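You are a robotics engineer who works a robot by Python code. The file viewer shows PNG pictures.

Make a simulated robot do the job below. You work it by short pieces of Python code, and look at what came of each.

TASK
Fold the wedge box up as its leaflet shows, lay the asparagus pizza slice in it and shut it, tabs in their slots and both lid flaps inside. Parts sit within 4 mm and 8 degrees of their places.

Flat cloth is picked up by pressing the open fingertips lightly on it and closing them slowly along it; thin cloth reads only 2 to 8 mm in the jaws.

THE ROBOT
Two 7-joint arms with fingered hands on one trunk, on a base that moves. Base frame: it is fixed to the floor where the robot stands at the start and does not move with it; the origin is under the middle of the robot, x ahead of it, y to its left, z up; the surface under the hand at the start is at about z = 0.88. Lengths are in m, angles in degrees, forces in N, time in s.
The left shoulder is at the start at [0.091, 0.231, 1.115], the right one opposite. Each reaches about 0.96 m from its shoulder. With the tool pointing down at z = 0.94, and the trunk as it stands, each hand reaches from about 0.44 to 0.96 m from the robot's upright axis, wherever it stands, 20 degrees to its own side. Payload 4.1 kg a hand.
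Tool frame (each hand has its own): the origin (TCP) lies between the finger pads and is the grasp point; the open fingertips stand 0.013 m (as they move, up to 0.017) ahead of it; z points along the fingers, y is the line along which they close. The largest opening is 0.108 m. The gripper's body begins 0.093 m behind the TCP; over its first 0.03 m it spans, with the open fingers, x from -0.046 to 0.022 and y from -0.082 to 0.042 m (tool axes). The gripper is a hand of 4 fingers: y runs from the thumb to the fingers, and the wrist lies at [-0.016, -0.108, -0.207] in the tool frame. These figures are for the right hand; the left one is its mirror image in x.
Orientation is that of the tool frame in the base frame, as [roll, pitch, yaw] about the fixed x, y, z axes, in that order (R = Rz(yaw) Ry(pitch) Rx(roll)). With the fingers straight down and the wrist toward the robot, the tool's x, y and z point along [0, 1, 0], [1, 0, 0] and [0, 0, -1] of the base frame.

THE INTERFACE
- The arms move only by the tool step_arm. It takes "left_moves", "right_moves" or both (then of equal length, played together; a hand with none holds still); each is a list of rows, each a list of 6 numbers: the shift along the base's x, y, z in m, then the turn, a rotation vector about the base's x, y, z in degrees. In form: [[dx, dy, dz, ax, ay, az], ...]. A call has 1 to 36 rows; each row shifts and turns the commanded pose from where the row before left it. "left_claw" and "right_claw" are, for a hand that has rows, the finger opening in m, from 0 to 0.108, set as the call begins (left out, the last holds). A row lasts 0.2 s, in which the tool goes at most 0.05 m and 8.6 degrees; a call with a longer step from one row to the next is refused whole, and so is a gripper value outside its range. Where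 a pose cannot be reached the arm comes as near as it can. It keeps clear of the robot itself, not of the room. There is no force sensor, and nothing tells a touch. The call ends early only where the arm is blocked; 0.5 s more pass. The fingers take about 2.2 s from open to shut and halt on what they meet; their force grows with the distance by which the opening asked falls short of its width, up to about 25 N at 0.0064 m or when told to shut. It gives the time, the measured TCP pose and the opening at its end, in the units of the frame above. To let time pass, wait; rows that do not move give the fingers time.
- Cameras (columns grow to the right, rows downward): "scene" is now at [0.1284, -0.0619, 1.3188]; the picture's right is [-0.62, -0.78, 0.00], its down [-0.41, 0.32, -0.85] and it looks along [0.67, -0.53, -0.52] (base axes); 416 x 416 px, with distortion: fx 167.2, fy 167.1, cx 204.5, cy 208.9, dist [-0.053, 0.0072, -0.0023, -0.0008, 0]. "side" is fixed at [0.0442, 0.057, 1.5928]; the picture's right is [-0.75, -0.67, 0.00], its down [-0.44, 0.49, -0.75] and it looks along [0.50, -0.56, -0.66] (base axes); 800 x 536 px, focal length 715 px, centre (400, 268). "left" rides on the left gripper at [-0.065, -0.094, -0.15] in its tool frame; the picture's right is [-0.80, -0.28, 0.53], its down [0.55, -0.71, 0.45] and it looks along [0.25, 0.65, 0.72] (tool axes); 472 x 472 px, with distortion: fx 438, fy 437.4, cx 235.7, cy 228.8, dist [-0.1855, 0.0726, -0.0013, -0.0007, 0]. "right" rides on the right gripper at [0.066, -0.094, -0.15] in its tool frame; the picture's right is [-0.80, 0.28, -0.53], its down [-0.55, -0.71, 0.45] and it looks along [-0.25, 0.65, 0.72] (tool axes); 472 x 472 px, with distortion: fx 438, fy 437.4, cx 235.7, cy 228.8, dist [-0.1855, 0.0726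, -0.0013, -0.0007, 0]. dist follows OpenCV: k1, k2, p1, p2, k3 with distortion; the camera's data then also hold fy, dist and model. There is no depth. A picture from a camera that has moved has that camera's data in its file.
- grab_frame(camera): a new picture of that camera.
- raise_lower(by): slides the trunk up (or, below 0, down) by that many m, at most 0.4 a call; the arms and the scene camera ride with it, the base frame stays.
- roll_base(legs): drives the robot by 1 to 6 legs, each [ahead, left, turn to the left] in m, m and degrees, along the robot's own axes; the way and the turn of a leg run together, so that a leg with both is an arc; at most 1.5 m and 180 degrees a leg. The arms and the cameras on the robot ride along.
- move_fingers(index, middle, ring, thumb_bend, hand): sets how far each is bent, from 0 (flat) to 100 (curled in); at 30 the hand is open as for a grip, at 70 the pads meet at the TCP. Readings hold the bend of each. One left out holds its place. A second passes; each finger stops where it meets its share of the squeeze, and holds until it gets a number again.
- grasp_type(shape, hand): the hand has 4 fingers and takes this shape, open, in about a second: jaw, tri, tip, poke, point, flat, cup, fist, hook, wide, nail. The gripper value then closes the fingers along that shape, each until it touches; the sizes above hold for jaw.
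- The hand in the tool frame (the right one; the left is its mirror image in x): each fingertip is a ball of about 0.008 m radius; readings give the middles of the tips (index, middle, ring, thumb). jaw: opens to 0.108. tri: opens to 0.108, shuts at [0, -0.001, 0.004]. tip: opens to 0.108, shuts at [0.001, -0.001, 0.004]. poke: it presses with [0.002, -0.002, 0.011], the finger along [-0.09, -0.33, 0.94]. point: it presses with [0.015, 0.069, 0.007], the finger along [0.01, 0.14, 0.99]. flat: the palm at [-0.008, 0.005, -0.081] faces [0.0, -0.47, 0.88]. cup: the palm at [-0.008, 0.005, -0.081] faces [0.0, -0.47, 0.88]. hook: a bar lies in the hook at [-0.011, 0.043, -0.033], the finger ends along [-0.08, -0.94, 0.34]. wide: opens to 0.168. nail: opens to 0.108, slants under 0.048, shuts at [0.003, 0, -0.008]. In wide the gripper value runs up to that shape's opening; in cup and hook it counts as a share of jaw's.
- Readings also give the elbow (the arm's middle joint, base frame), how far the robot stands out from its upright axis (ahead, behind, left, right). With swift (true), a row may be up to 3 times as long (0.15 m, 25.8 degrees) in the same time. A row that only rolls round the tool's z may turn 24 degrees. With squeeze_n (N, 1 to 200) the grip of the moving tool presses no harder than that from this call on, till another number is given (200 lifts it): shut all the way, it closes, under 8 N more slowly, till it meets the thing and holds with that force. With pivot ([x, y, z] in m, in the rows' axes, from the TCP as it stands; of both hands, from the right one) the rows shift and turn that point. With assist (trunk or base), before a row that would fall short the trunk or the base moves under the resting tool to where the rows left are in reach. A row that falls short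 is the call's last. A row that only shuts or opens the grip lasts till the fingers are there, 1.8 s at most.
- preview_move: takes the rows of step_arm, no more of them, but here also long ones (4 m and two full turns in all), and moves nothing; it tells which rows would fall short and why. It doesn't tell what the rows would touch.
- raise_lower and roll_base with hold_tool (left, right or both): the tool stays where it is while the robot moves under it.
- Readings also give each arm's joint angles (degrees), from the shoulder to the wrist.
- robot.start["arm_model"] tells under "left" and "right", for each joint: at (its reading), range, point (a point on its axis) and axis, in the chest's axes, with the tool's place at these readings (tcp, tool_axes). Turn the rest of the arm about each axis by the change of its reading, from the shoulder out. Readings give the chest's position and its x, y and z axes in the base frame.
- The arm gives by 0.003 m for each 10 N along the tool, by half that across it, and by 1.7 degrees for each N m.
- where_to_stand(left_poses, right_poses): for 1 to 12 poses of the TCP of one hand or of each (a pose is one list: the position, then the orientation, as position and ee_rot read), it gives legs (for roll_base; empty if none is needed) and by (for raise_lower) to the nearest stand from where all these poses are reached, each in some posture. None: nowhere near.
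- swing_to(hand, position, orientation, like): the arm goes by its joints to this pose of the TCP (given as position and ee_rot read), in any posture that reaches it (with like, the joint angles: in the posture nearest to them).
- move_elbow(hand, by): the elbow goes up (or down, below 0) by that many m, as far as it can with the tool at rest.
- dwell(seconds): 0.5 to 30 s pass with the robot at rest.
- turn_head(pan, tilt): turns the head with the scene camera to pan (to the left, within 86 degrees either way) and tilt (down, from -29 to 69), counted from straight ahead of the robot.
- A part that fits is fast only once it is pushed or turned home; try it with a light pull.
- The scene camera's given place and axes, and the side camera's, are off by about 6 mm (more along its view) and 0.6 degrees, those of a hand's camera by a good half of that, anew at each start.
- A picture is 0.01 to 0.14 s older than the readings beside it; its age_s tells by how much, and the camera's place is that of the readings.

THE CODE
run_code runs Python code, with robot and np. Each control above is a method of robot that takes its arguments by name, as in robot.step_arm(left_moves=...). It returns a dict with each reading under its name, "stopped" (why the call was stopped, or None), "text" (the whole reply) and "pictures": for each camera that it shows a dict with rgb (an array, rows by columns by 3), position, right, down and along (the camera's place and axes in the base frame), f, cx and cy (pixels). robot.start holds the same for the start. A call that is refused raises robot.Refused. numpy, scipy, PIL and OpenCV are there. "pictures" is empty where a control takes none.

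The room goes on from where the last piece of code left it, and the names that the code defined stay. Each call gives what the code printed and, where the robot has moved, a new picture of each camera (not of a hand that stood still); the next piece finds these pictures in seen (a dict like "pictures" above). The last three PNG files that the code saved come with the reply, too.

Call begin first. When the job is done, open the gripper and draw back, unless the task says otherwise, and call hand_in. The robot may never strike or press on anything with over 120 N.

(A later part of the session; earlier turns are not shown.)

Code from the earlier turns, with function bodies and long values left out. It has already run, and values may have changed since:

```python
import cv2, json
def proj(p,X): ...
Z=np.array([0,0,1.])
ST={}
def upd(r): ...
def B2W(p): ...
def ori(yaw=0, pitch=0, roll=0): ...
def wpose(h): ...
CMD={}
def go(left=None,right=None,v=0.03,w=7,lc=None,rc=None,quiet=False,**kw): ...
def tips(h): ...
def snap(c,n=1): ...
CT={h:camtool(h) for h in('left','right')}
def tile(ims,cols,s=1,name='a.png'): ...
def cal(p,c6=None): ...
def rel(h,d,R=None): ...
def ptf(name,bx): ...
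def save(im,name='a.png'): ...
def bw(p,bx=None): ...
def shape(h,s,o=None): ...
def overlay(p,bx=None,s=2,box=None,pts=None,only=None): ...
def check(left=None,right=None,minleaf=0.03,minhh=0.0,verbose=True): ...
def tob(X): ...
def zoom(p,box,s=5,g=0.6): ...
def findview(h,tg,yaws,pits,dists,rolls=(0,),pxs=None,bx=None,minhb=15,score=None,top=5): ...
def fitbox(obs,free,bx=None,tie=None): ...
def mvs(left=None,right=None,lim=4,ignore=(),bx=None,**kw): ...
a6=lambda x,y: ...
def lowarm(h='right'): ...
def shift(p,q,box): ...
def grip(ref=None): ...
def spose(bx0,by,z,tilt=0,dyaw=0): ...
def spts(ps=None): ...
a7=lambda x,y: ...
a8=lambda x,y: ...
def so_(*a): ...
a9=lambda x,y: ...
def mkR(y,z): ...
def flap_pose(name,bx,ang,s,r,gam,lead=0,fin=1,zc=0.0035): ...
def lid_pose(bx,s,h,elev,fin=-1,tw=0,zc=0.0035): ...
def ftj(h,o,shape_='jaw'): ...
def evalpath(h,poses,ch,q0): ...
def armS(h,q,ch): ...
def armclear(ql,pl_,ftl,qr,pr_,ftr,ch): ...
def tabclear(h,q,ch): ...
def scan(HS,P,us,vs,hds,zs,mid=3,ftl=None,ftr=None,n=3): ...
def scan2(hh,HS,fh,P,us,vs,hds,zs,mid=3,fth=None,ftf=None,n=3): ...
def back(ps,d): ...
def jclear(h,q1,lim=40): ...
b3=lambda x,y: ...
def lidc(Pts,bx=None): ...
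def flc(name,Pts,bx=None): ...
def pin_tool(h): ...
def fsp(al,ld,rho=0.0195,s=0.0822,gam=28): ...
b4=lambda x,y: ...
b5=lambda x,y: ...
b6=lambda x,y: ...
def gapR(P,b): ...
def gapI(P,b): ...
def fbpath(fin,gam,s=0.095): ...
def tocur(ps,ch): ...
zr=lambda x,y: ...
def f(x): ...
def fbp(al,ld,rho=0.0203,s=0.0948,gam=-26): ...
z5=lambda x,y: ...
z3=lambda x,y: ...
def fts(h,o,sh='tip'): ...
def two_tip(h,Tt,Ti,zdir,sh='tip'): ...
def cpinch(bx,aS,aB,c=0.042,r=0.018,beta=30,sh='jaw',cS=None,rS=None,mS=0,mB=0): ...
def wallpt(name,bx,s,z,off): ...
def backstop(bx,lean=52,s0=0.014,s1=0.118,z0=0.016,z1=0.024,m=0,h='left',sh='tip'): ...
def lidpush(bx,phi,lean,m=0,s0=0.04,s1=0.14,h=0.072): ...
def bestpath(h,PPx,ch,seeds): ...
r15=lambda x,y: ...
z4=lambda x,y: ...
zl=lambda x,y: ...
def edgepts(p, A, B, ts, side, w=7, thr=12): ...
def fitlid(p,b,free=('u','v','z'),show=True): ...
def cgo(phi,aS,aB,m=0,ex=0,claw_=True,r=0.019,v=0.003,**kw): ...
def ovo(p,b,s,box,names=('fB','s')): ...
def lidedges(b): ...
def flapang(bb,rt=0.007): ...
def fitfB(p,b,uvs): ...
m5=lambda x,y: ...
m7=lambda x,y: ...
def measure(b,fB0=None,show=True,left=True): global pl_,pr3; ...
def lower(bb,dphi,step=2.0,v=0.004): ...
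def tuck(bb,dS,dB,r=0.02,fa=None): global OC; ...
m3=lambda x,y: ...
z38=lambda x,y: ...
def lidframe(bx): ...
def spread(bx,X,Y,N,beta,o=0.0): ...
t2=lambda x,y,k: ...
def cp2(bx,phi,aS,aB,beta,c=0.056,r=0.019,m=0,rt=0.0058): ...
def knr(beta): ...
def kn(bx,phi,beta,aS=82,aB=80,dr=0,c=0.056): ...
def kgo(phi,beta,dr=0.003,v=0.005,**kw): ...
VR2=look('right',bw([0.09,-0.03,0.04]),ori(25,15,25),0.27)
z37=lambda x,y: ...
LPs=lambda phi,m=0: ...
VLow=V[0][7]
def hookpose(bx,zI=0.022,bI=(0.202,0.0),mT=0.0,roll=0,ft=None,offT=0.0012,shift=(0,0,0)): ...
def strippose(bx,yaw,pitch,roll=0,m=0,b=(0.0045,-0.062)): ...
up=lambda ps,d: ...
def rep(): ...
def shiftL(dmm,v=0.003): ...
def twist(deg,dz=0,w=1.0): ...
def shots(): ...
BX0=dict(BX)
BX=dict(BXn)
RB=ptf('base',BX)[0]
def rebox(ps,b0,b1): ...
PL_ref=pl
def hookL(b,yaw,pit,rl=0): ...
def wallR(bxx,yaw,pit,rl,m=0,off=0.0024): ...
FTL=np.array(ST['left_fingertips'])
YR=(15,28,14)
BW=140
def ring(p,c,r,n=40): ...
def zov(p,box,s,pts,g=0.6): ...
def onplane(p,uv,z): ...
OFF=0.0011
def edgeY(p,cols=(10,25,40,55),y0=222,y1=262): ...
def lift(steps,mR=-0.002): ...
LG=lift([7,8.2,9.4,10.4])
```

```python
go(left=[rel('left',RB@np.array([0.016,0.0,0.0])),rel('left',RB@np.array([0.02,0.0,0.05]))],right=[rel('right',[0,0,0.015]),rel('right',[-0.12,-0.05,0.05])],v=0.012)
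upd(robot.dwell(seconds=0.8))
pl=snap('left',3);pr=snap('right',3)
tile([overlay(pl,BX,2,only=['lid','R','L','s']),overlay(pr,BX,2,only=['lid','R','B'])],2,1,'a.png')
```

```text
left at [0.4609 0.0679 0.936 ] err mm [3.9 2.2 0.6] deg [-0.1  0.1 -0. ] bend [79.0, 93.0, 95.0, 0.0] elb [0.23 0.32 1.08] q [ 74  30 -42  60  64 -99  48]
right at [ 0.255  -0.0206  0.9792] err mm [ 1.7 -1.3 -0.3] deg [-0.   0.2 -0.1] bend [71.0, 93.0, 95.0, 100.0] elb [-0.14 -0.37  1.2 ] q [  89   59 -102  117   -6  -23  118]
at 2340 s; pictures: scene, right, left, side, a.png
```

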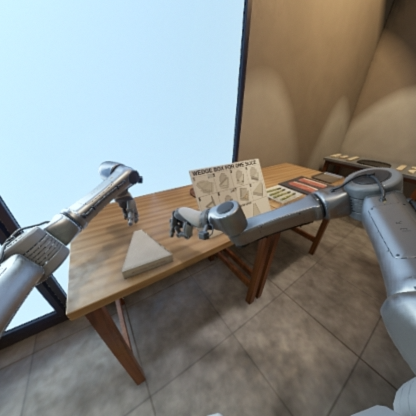

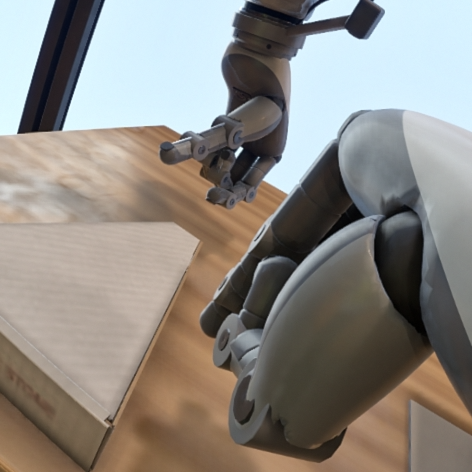

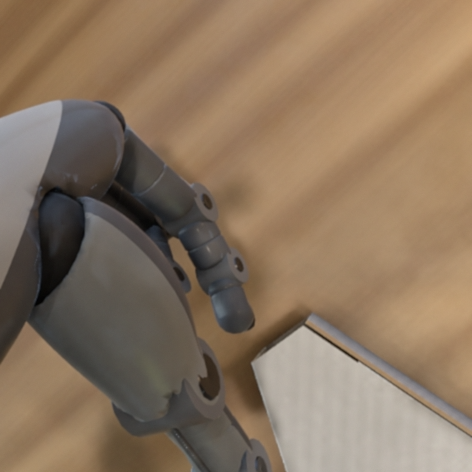

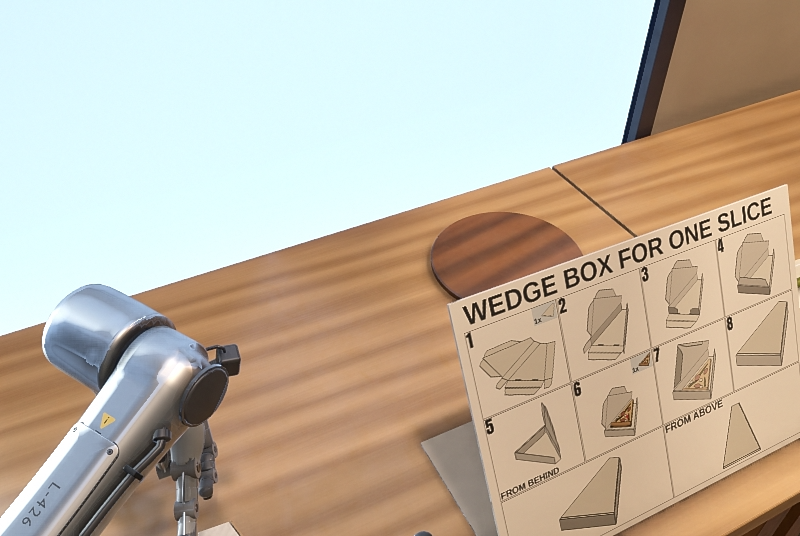

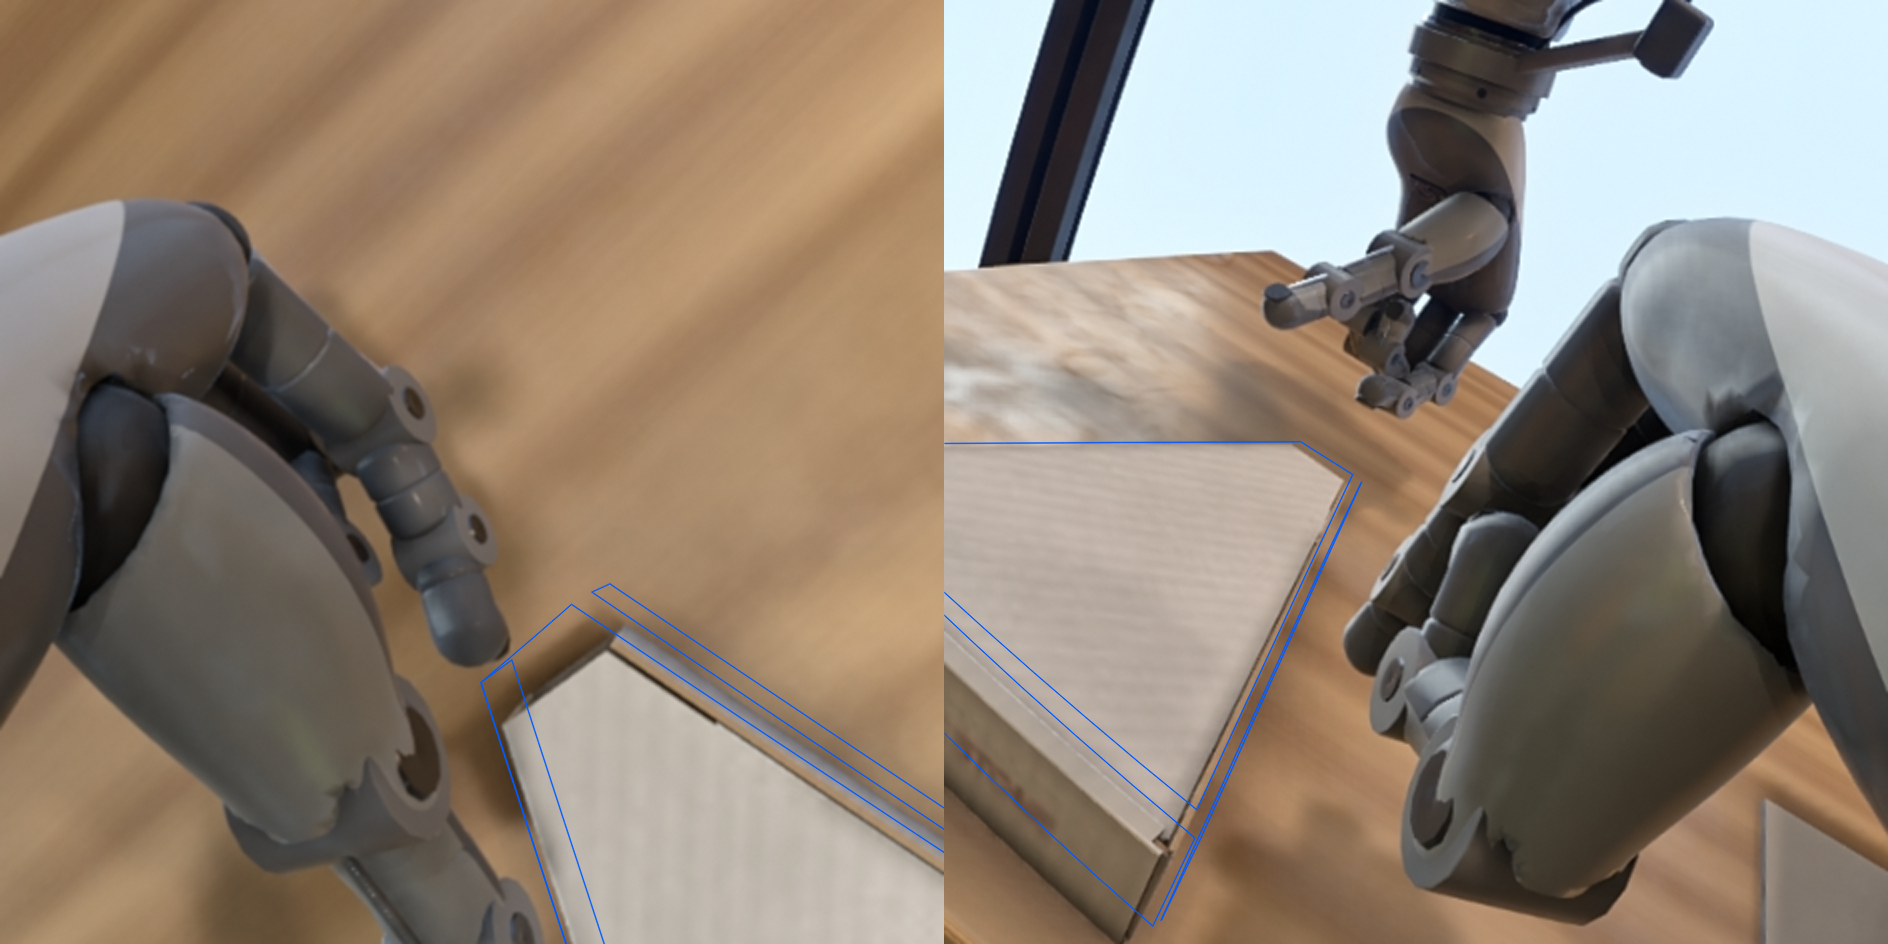

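```python
BX1=dict(BX)
obs=[(pl,'lid',0,(503/2-0.25,724/2-0.25)),(pr,'B',1,((1127-944)/2-0.25,940/2-0.25)),(pr,'lid',0,((1293-944)/2-0.25,443/2-0.25)),(pr,'B',2,((1163-944)/2-0.25,851/2-0.25))]
BX=fitbox(obs,['u','v','yaw']);RB=ptf('base',BX)[0]
print(bw([0,-0.087,0]),bw([0,0.087,0]))
print('VR2 cam',tob(rebox(VR2,BX0,BX)[0]+rebox(VR2,BX0,BX)[1].apply(CT['right'][0]))*1000)
print('right views of back-right corner')
oR=findview('right',bw([0.003,-0.085,0.02]),(-20,-5,10,25),(30,45,60),(0.13,0.17),rolls=(0,-20,20),pxs=[(127,150),(110,300)],minhb=12,score=lambda c:-abs(tob(c)[1]+0.115)-0.5*abs(tob(c)[2]-0.04),top=4)
```

```text
{'u': 0.2332, 'v': 0.0862, 'yaw': -4.8516} res [-2.9 -3.2 -1.9  2.1 -3.2 -0.1  0.4  2.1]
[ 0.2258 -0.0005  0.8796] [0.2406 0.1729 0.8796]
VR2 cam [ -48.8352 -200.6831  199.9271]
right views of back-right corner
(np.float64(-0.00737455764177641), 10, 60, 0, 0.17, (110, 300), array([-0.1645, -0.1113,  0.0327]))
(np.float64(-0.009659971599037791), -5, 60, 20, 0.17, (110, 300), array([-0.1629, -0.1202,  0.0311]))
(np.float64(-0.01955016794338296), 25, 60, -20, 0.17, (110, 300), array([-0.166 , -0.1029,  0.0251]))
(np.float64(-0.02206138489456919), -5, 45, 20, 0.17, (110, 300), array([-0.1544, -0.1202,  0.0737]))
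at 2340 s; pictures: none, as the robot has not moved
```

```python
mvs(left=up(CMD['left'],[-0.03,0.03,0.08]),lim=10)
shape('left','poke');upd(robot.dwell(seconds=1.0))
V=oR[0][-1]
mvs(right=[up(V,[0,-0.01,0.04]),V],lim=10,minhh=0.02);upd(robot.dwell(seconds=0.8))
prB=snap('right',4);VRB=V
save(overlay(prB,None,3),'a.png')
oL=findview('left',bw([0.003,0.085,0.02]),(-45,-30,-15,0,15),(30,45,60),(0.15,0.19),rolls=(0,-20,20),pxs=[(345,150),(362,300)],minhb=12,score=lambda c:-abs(tob(c)[1]-0.115)-0.5*abs(tob(c)[2]-0.04),top=4)
```

```text
left at [0.4302 0.0979 1.016 ] err mm [3.2 2.2 0.6] deg [0.  0.  0.1] bend [79.0, 93.0, 95.0, 0.0] elb [0.24 0.38 1.13] q [  78   40  -44   73   75 -105   56]
right at [ 0.2464 -0.042   0.9177] err mm [1.1 1.8 0.5] deg [-0.  -0.  -0.1] bend [71.0, 93.0, 95.0, 100.0] elb [-0.16 -0.36  1.02] q [ 59  51 -91 113 -55 -55 125]
(np.float64(-0.009746270292404127), 0, 60, -20, 0.19, (362, 300), array([-0.1851,  0.1091,  0.0324]))
(np.float64(-0.018380200370518632), -45, 45, 20, 0.15, (362, 300), array([-0.1364,  0.1234,  0.0599]))
(np.float64(-0.018946788904270772), -15, 60, 0, 0.19, (362, 300), array([-0.186 ,  0.099 ,  0.0342]))
(np.float64(-0.019959622819300717), -45, 60, 20, 0.15, (362, 300), array([-0.1409,  0.1272,  0.0245]))
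at 2346 s; pictures: scene, right, left, side, a.png
```

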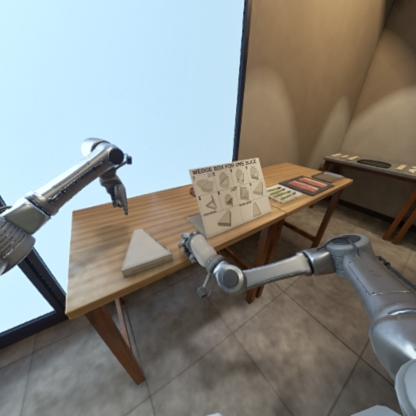

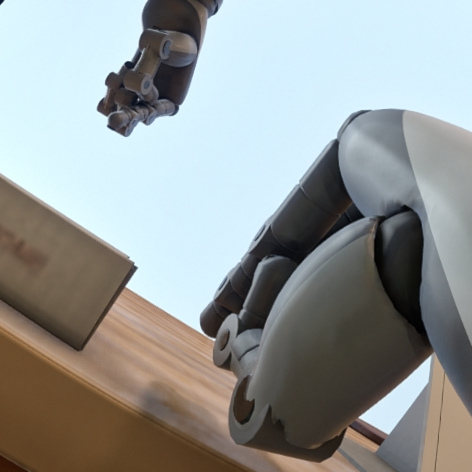

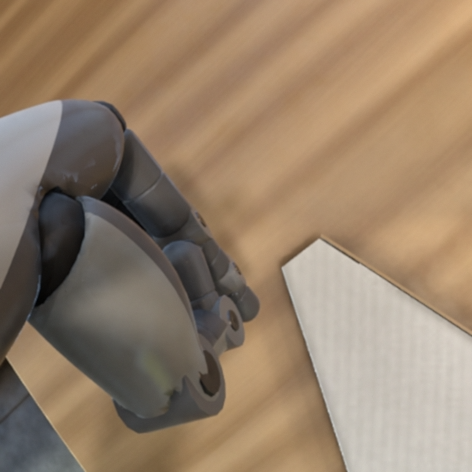

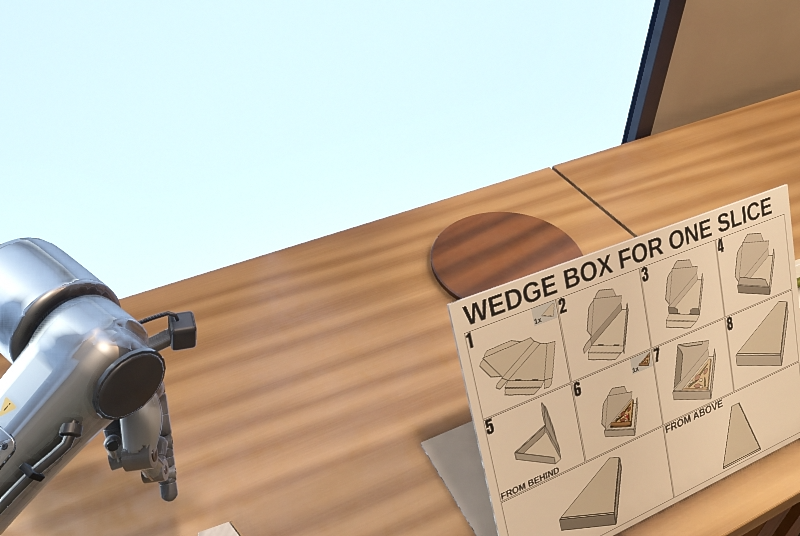

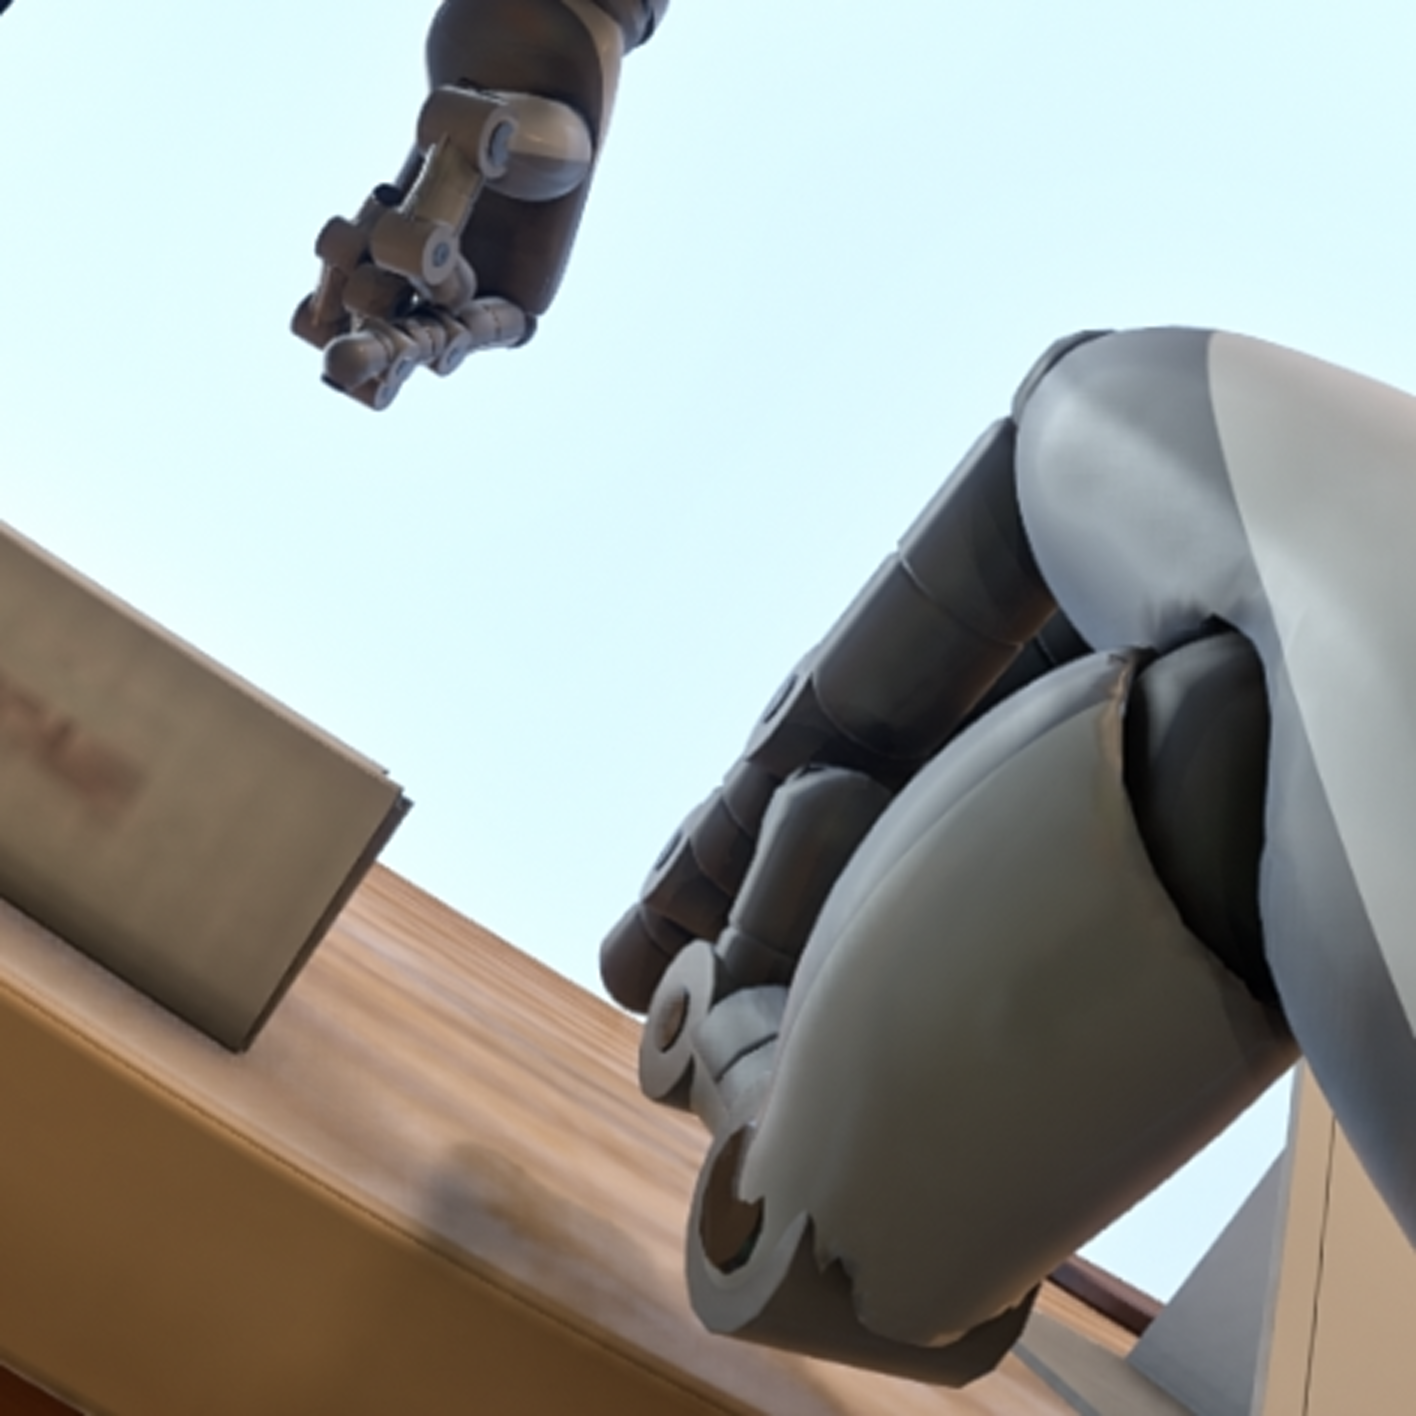

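```python
V=oL[0][-1];VLB=V
print(check([up(V,[0.0,0.02,0.09]),up(V,[0,0.01,0.04]),V],None,0.03,0.02))
mvs(left=[up(V,[0.0,0.02,0.09]),up(V,[0,0.01,0.04]),V],lim=10,minhh=0.02);upd(robot.dwell(seconds=0.8))
plB=snap('left',4)
tile([zoom(plB,(310,230,440,370),7,0.6),zoom(prB,(40,230,170,370),7,0.6)],2,1,'a.png')
print(tob(cal(plB)['position'])*1000,tob(cal(prB)['position'])*1000)
```

```text
check FAIL leaf 0.215 hh 0.175 ik 10.1 {'left': [-1, 40, -39, 132, -64, -59, 92]} left hand would fall short: row 10, 11, 12 (row 10: joint 4 at its end (1 is at the shoulder); short by 0.019 m and 8.0 degrees; another posture of the arm reaches the last pose; with assist the robot looks for a place from which the rows are in reach)
False
check FAIL leaf 0.215 hh 0.175 ik 10.1 {'left': [-1, 40, -39, 132, -64, -59, 92]} left hand would fall short: row 10, 11, 12 (row 10: joint 4 at its end (1 is at the shoulder); short by 0.019 m and 8.0 degrees; another posture of the arm reaches the last pose; with assist the robot looks for a place from which the rows are in reach)
Traceback (most recent call last):
  File "code399", line 3, in <module>
    mvs(left=[up(V,[0.0,0.02,0.09]),up(V,[0,0.01,0.04]),V],lim=10,minhh=0.02);upd(robot.dwell(seconds=0.8))
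    ~~~^^^^^^^^^^^^^^^^^^^^^^^^^^^^^^^^^^^^^^^^^^^^^^^^^^^^^^^^^^^^^^^^^^^^^^
  File "code148", line 19, in mvs
    mv(left=left,right=right,**kw)
    ~~^^^^^^^^^^^^^^^^^^^^^^^^^^^^
  File "code20", line 4, in mv
    if not check(left,right,minleaf,minhh,verbose=False): raise Abort()
                                                          ^^^^^^^^^^^^^
Abort
at 2346 s; pictures: scene, side
```

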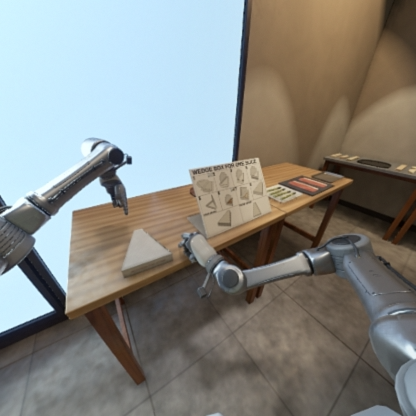

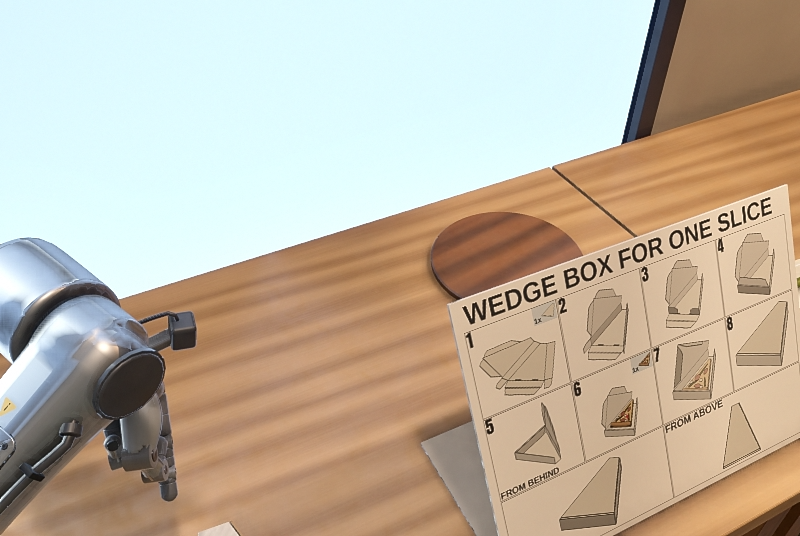

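```python
for k in(1,3):
    V=oL[k][-1]
    if check([up(V,[0.0,0.02,0.09]),up(V,[0,0.01,0.04]),V],None,0.03,0.02): break
VLB=V
mvs(left=[up(V,[0.0,0.02,0.09]),up(V,[0,0.01,0.04]),V],lim=10,minhh=0.02);upd(robot.dwell(seconds=0.8))
plB=snap('left',4)
tile([zoom(plB,(300,230,440,380),6,0.6),zoom(prB,(40,230,170,380),6,0.6)],2,1,'a.png')
print(tob(cal(plB)['position'])*1000,tob(cal(prB)['position'])*1000)
```

```text
check ok leaf 0.211 hh 0.194 ik 0.2 {'left': [83, 71, -128, 136, -35, -83, 118]} 
left at [0.2978 0.1974 0.9231] err mm [4.4 2.3 0.6] deg [-0.   0.3  0.2] bend [71.0, 93.0, 95.0, 100.0] elb [0.18 0.59 1.17] q [  77   73 -121  135  -36  -80  115]
[-133.2036  130.2742   58.2774] [-160.0007 -110.7258   35.517 ]
at 2352 s; pictures: scene, left, side, a.png
```

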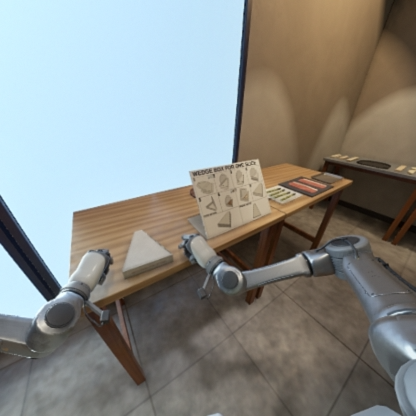

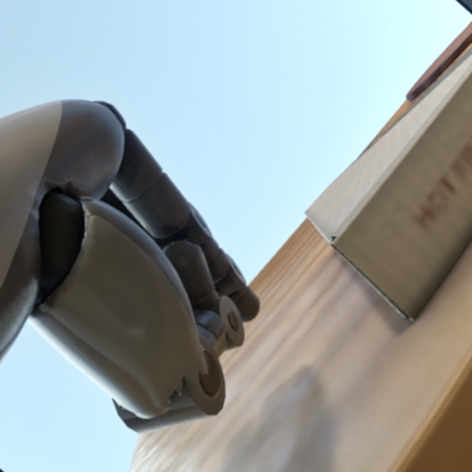

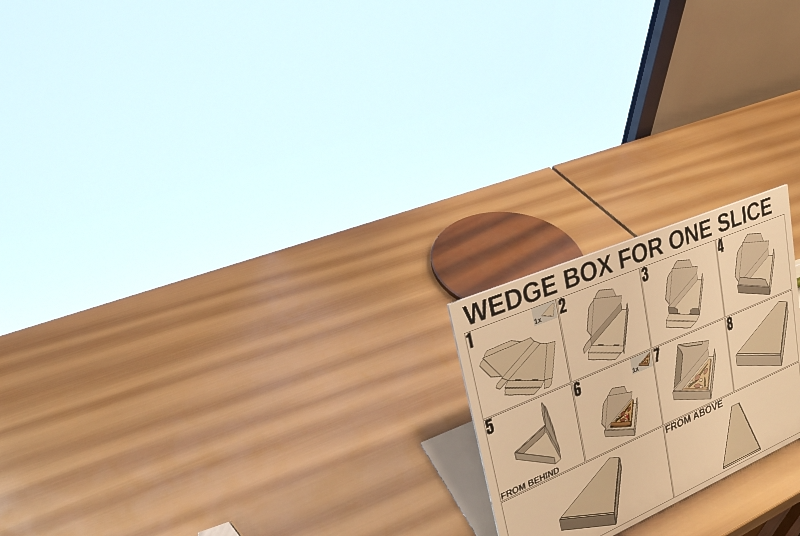

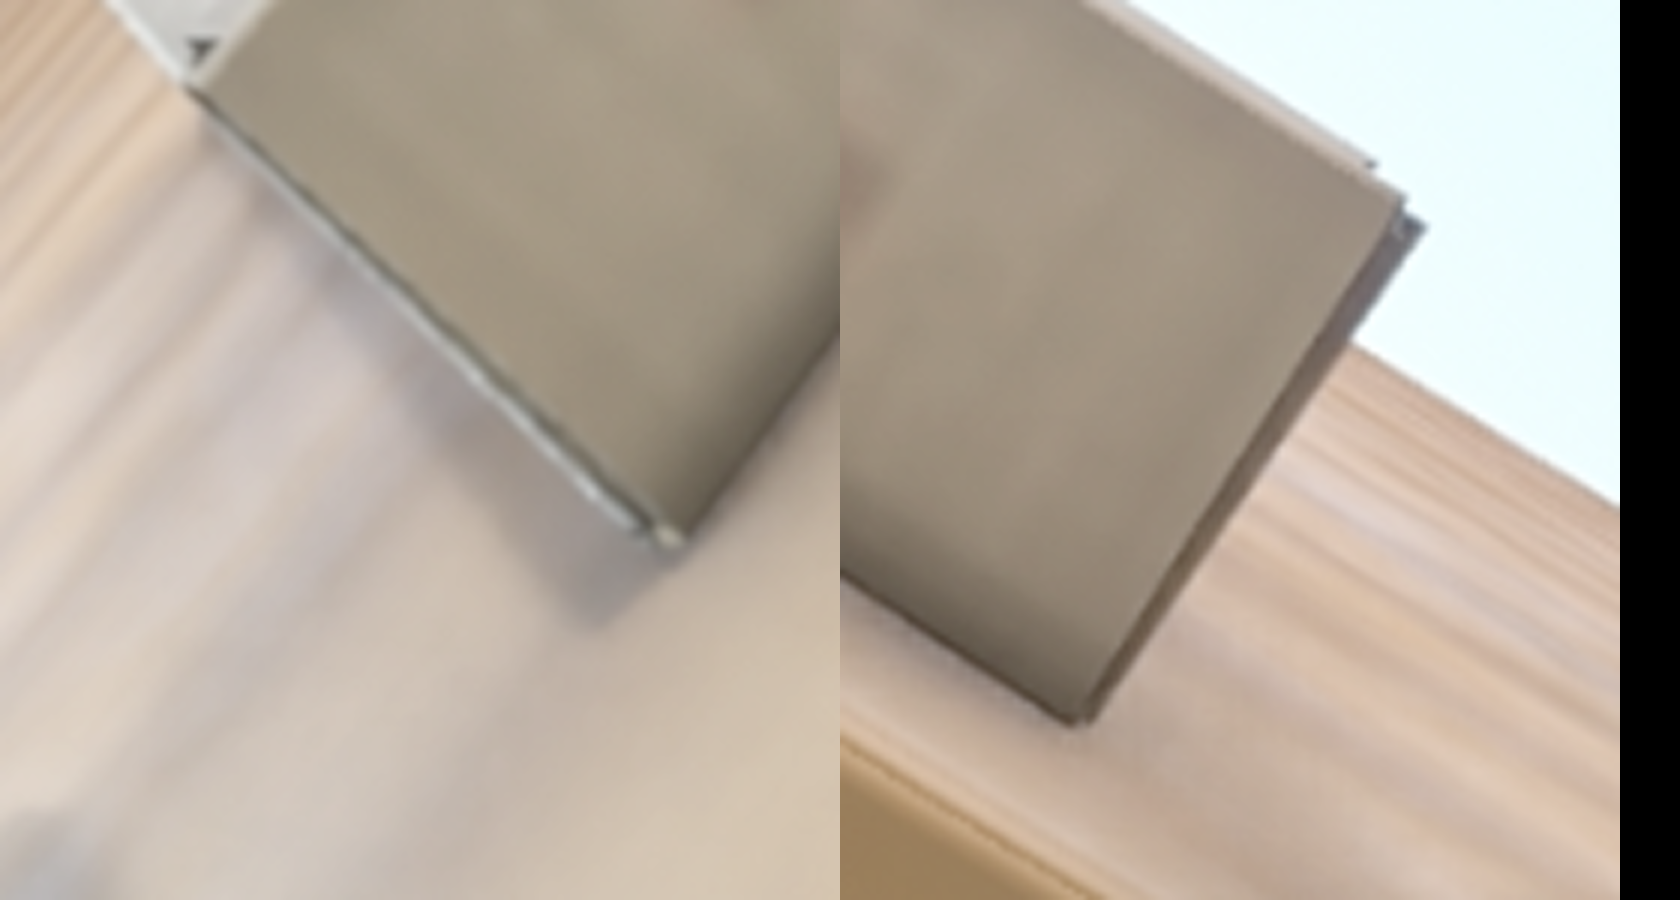

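```python
mvs(right=[up(VRB,[-0.01,-0.01,0.05]),(np.array([0.17,-0.07,1.03]),ori(25,20,5))],lim=10)
VLow3=rebox(VLow,BX0,BX)
mvs(left=[up(VLB,[0,0.01,0.09]),up(VLow3,[0,0,0.05]),VLow3],lim=10,minhh=0.02);upd(robot.dwell(seconds=0.8))
PL_now=snap('left',6)
from scipy.ndimage import map_coordinates
def rect(p,bx,s=np.arange(0,200,0.25),z=np.arange(24,44,0.05),off=-0.0018):
    pc=cal(p);P0,n=wallpt('R',bx,0,0,off);P1,_=wallpt('R',bx,1,0,off);a=P1-P0
    S,Zz=np.meshgrid(s/1000,z[::-1]/1000);X=P0+S.reshape(-1,1)*a+Zz.reshape(-1,1)*Z
    uv=proj(pc,X);return np.stack([map_coordinates(p['rgb'][:,:,c].astype(float),[uv[:,1],uv[:,0]],order=3,cval=0) for c in range(3)],1).reshape(len(z),len(s),3).clip(0,255)
A=rect(PL_ref,BX1);B=rect(PL_now,BX)
tile([A.astype('u1'),B.astype('u1')],1,1.5,'a.png')
```

```text
right at [ 0.1723 -0.0677  1.03  ] err mm [2.3 2.3 0. ] deg [ 0.  -0.   0.1] bend [71.0, 93.0, 95.0, 100.0] elb [-0.22 -0.37  1.31] q [ 111   72 -120  129   11  -13  101]
left at [0.2955 0.0339 0.9644] err mm [2.1 2.  0.7] deg [0.3 0.2 0.1] bend [71.0, 93.0, 95.0, 100.0] elb [0.16 0.54 0.95] q [ 39  50 -39  94 -46  35  95]
at 2360 s; pictures: scene, right, left, side, a.png
```

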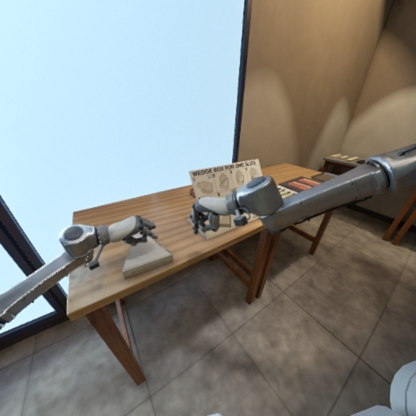

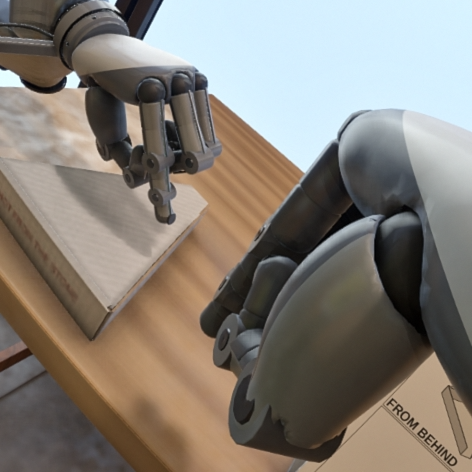

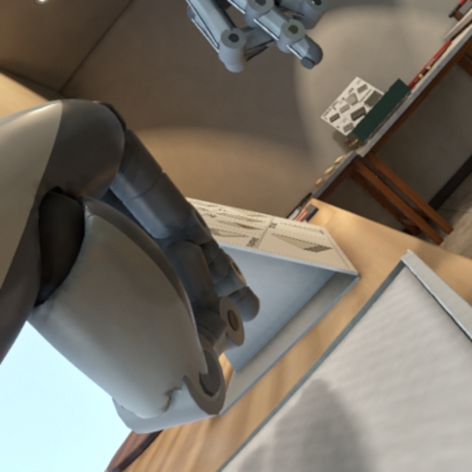

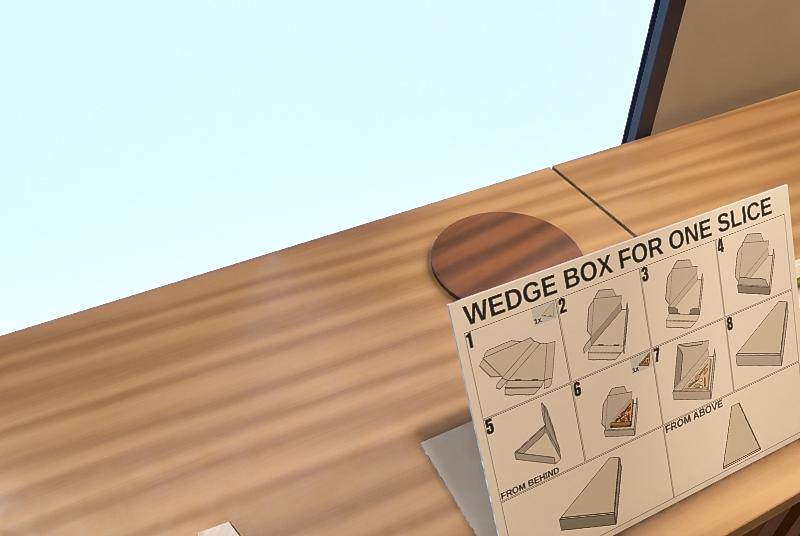

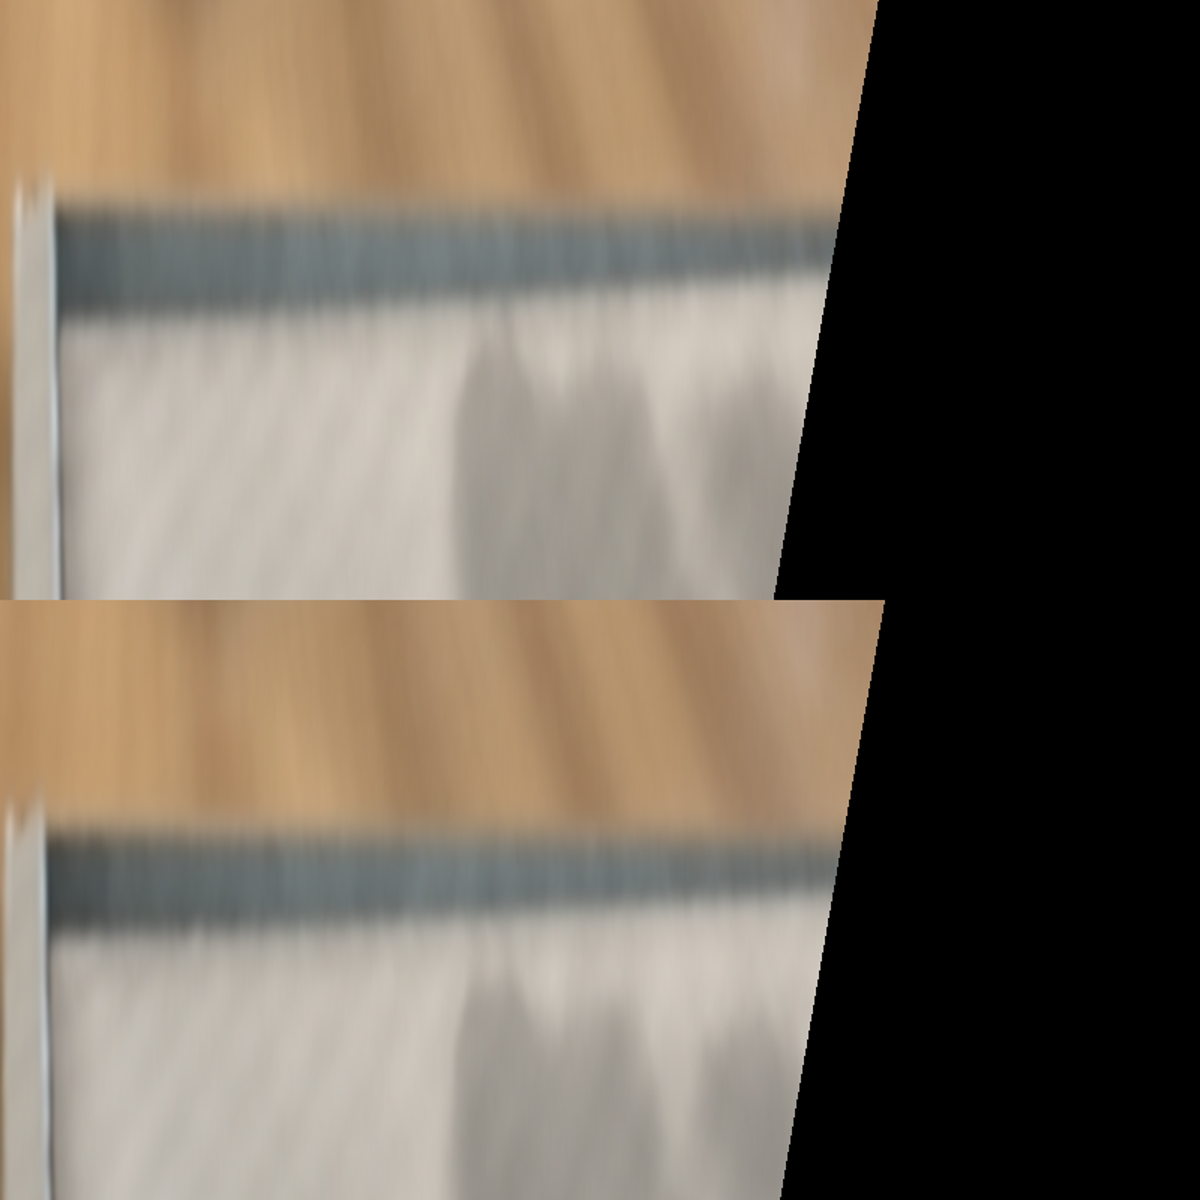

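```python
mvs(left=[up(VLow3,[0,0.02,0.06])],lim=10)
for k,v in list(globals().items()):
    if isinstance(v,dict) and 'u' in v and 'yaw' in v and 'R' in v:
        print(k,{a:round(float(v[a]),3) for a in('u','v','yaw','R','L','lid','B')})
```

```text
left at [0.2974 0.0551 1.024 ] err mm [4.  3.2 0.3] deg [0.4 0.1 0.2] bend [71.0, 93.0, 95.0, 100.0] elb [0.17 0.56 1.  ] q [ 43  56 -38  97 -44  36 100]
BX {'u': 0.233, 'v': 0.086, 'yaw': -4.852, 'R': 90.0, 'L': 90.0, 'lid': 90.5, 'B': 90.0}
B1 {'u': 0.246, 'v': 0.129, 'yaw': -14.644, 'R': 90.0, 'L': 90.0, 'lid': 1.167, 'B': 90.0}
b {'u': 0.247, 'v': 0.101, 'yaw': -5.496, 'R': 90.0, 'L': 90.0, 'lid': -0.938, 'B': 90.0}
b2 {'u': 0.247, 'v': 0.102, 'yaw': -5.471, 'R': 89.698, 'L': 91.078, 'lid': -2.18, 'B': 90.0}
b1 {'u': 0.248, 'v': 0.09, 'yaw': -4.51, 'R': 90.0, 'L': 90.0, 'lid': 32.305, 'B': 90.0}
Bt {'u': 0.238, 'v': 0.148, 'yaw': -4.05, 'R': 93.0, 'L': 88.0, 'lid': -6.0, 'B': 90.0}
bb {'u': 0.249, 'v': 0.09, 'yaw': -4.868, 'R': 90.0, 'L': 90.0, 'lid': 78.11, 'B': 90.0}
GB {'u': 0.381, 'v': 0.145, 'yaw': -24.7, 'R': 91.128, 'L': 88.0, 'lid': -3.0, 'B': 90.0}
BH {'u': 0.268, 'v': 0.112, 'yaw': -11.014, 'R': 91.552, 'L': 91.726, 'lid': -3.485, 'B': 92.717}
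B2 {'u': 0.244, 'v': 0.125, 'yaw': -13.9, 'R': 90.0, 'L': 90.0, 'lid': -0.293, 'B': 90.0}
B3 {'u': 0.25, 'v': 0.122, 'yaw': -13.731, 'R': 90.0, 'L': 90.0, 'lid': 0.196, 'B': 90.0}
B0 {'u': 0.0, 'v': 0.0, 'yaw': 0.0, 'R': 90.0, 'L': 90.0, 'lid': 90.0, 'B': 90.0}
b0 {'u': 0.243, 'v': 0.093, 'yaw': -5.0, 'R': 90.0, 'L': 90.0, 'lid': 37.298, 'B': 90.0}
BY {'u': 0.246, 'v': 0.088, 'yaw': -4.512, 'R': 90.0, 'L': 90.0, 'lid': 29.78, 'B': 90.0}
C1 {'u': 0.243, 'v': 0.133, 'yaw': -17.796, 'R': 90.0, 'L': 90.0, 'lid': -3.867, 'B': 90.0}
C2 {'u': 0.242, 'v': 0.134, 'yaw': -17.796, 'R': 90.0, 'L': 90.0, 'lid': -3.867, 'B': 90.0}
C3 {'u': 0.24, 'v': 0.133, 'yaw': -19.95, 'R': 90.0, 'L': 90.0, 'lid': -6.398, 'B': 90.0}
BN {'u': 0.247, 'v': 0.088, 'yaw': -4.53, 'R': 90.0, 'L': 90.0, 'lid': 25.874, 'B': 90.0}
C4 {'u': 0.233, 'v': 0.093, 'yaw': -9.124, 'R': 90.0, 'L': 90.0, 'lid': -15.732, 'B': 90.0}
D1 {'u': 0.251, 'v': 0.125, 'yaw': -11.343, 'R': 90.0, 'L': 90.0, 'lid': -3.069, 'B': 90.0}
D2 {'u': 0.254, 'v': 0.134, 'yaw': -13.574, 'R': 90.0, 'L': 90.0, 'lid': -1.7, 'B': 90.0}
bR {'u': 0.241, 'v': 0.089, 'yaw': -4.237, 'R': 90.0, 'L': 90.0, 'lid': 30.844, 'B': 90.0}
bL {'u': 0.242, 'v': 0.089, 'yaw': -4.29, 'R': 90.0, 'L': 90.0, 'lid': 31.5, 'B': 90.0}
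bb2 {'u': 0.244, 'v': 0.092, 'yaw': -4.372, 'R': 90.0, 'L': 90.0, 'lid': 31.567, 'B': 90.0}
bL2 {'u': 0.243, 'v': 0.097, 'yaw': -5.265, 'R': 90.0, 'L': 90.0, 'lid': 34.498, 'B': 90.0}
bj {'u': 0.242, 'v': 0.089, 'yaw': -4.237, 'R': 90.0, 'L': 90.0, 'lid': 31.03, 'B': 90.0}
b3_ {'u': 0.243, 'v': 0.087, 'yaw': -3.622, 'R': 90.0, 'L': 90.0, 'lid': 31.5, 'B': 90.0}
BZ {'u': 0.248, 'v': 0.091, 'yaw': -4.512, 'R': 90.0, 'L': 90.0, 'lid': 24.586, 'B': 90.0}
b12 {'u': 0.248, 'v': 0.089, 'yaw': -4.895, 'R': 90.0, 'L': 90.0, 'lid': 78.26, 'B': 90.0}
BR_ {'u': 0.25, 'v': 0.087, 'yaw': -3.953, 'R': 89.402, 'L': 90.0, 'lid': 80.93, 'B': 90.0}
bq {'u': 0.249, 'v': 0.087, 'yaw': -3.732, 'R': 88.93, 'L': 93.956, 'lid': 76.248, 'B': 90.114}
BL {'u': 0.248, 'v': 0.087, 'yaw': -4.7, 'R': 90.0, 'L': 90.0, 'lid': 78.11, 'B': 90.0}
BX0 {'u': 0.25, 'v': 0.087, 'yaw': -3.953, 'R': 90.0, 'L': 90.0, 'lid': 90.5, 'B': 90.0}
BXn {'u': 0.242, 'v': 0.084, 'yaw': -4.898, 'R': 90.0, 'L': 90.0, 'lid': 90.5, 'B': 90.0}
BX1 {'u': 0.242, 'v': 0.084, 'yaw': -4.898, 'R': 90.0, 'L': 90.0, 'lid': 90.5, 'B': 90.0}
at 2361 s; pictures: scene, left, side
```

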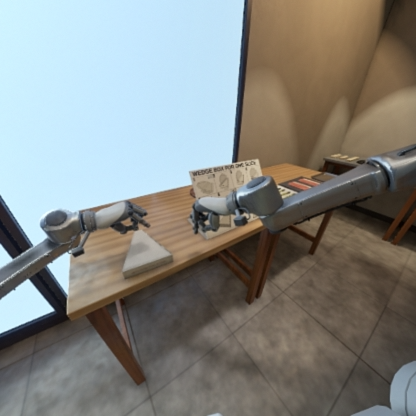

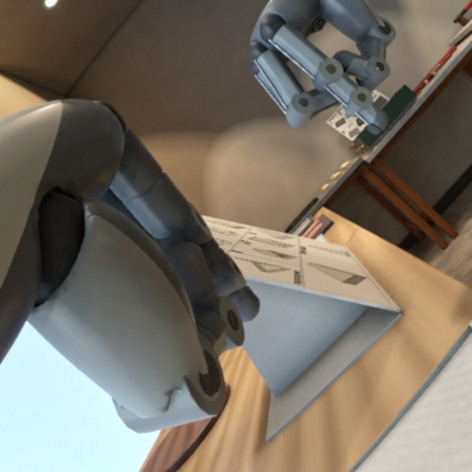

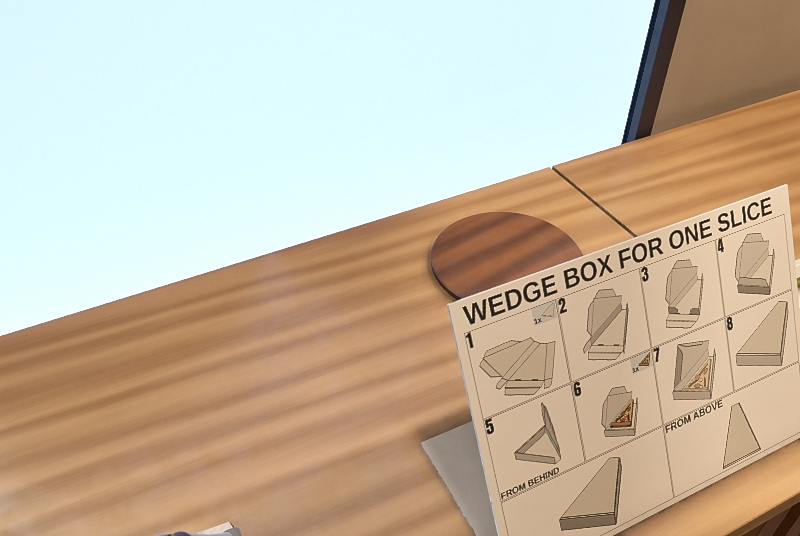

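```python
P0s={}
for c,p in robot.start['pictures'].items():
    q=dict(p);q['cam']=c
    for k in('position','right','down','along'): q[k]=B2W(np.array(p[k],float))
    P0s[c]=q
print(list(P0s))
flat=dict(BX,R=0,L=0,lid=0,eL=0,eR=0,B=0,s=0,I=0,fS=0,fB=0)
save(overlay(P0s['side'],BX,2,only=['base']),'a.png')
save(cv2.resize(P0s['scene']['rgb'],None,fx=3,fy=3,interpolation=cv2.INTER_CUBIC),'b.png')
```

```text
['scene', 'right', 'left', 'side']
at 2361 s; pictures: a.png, b.png
```

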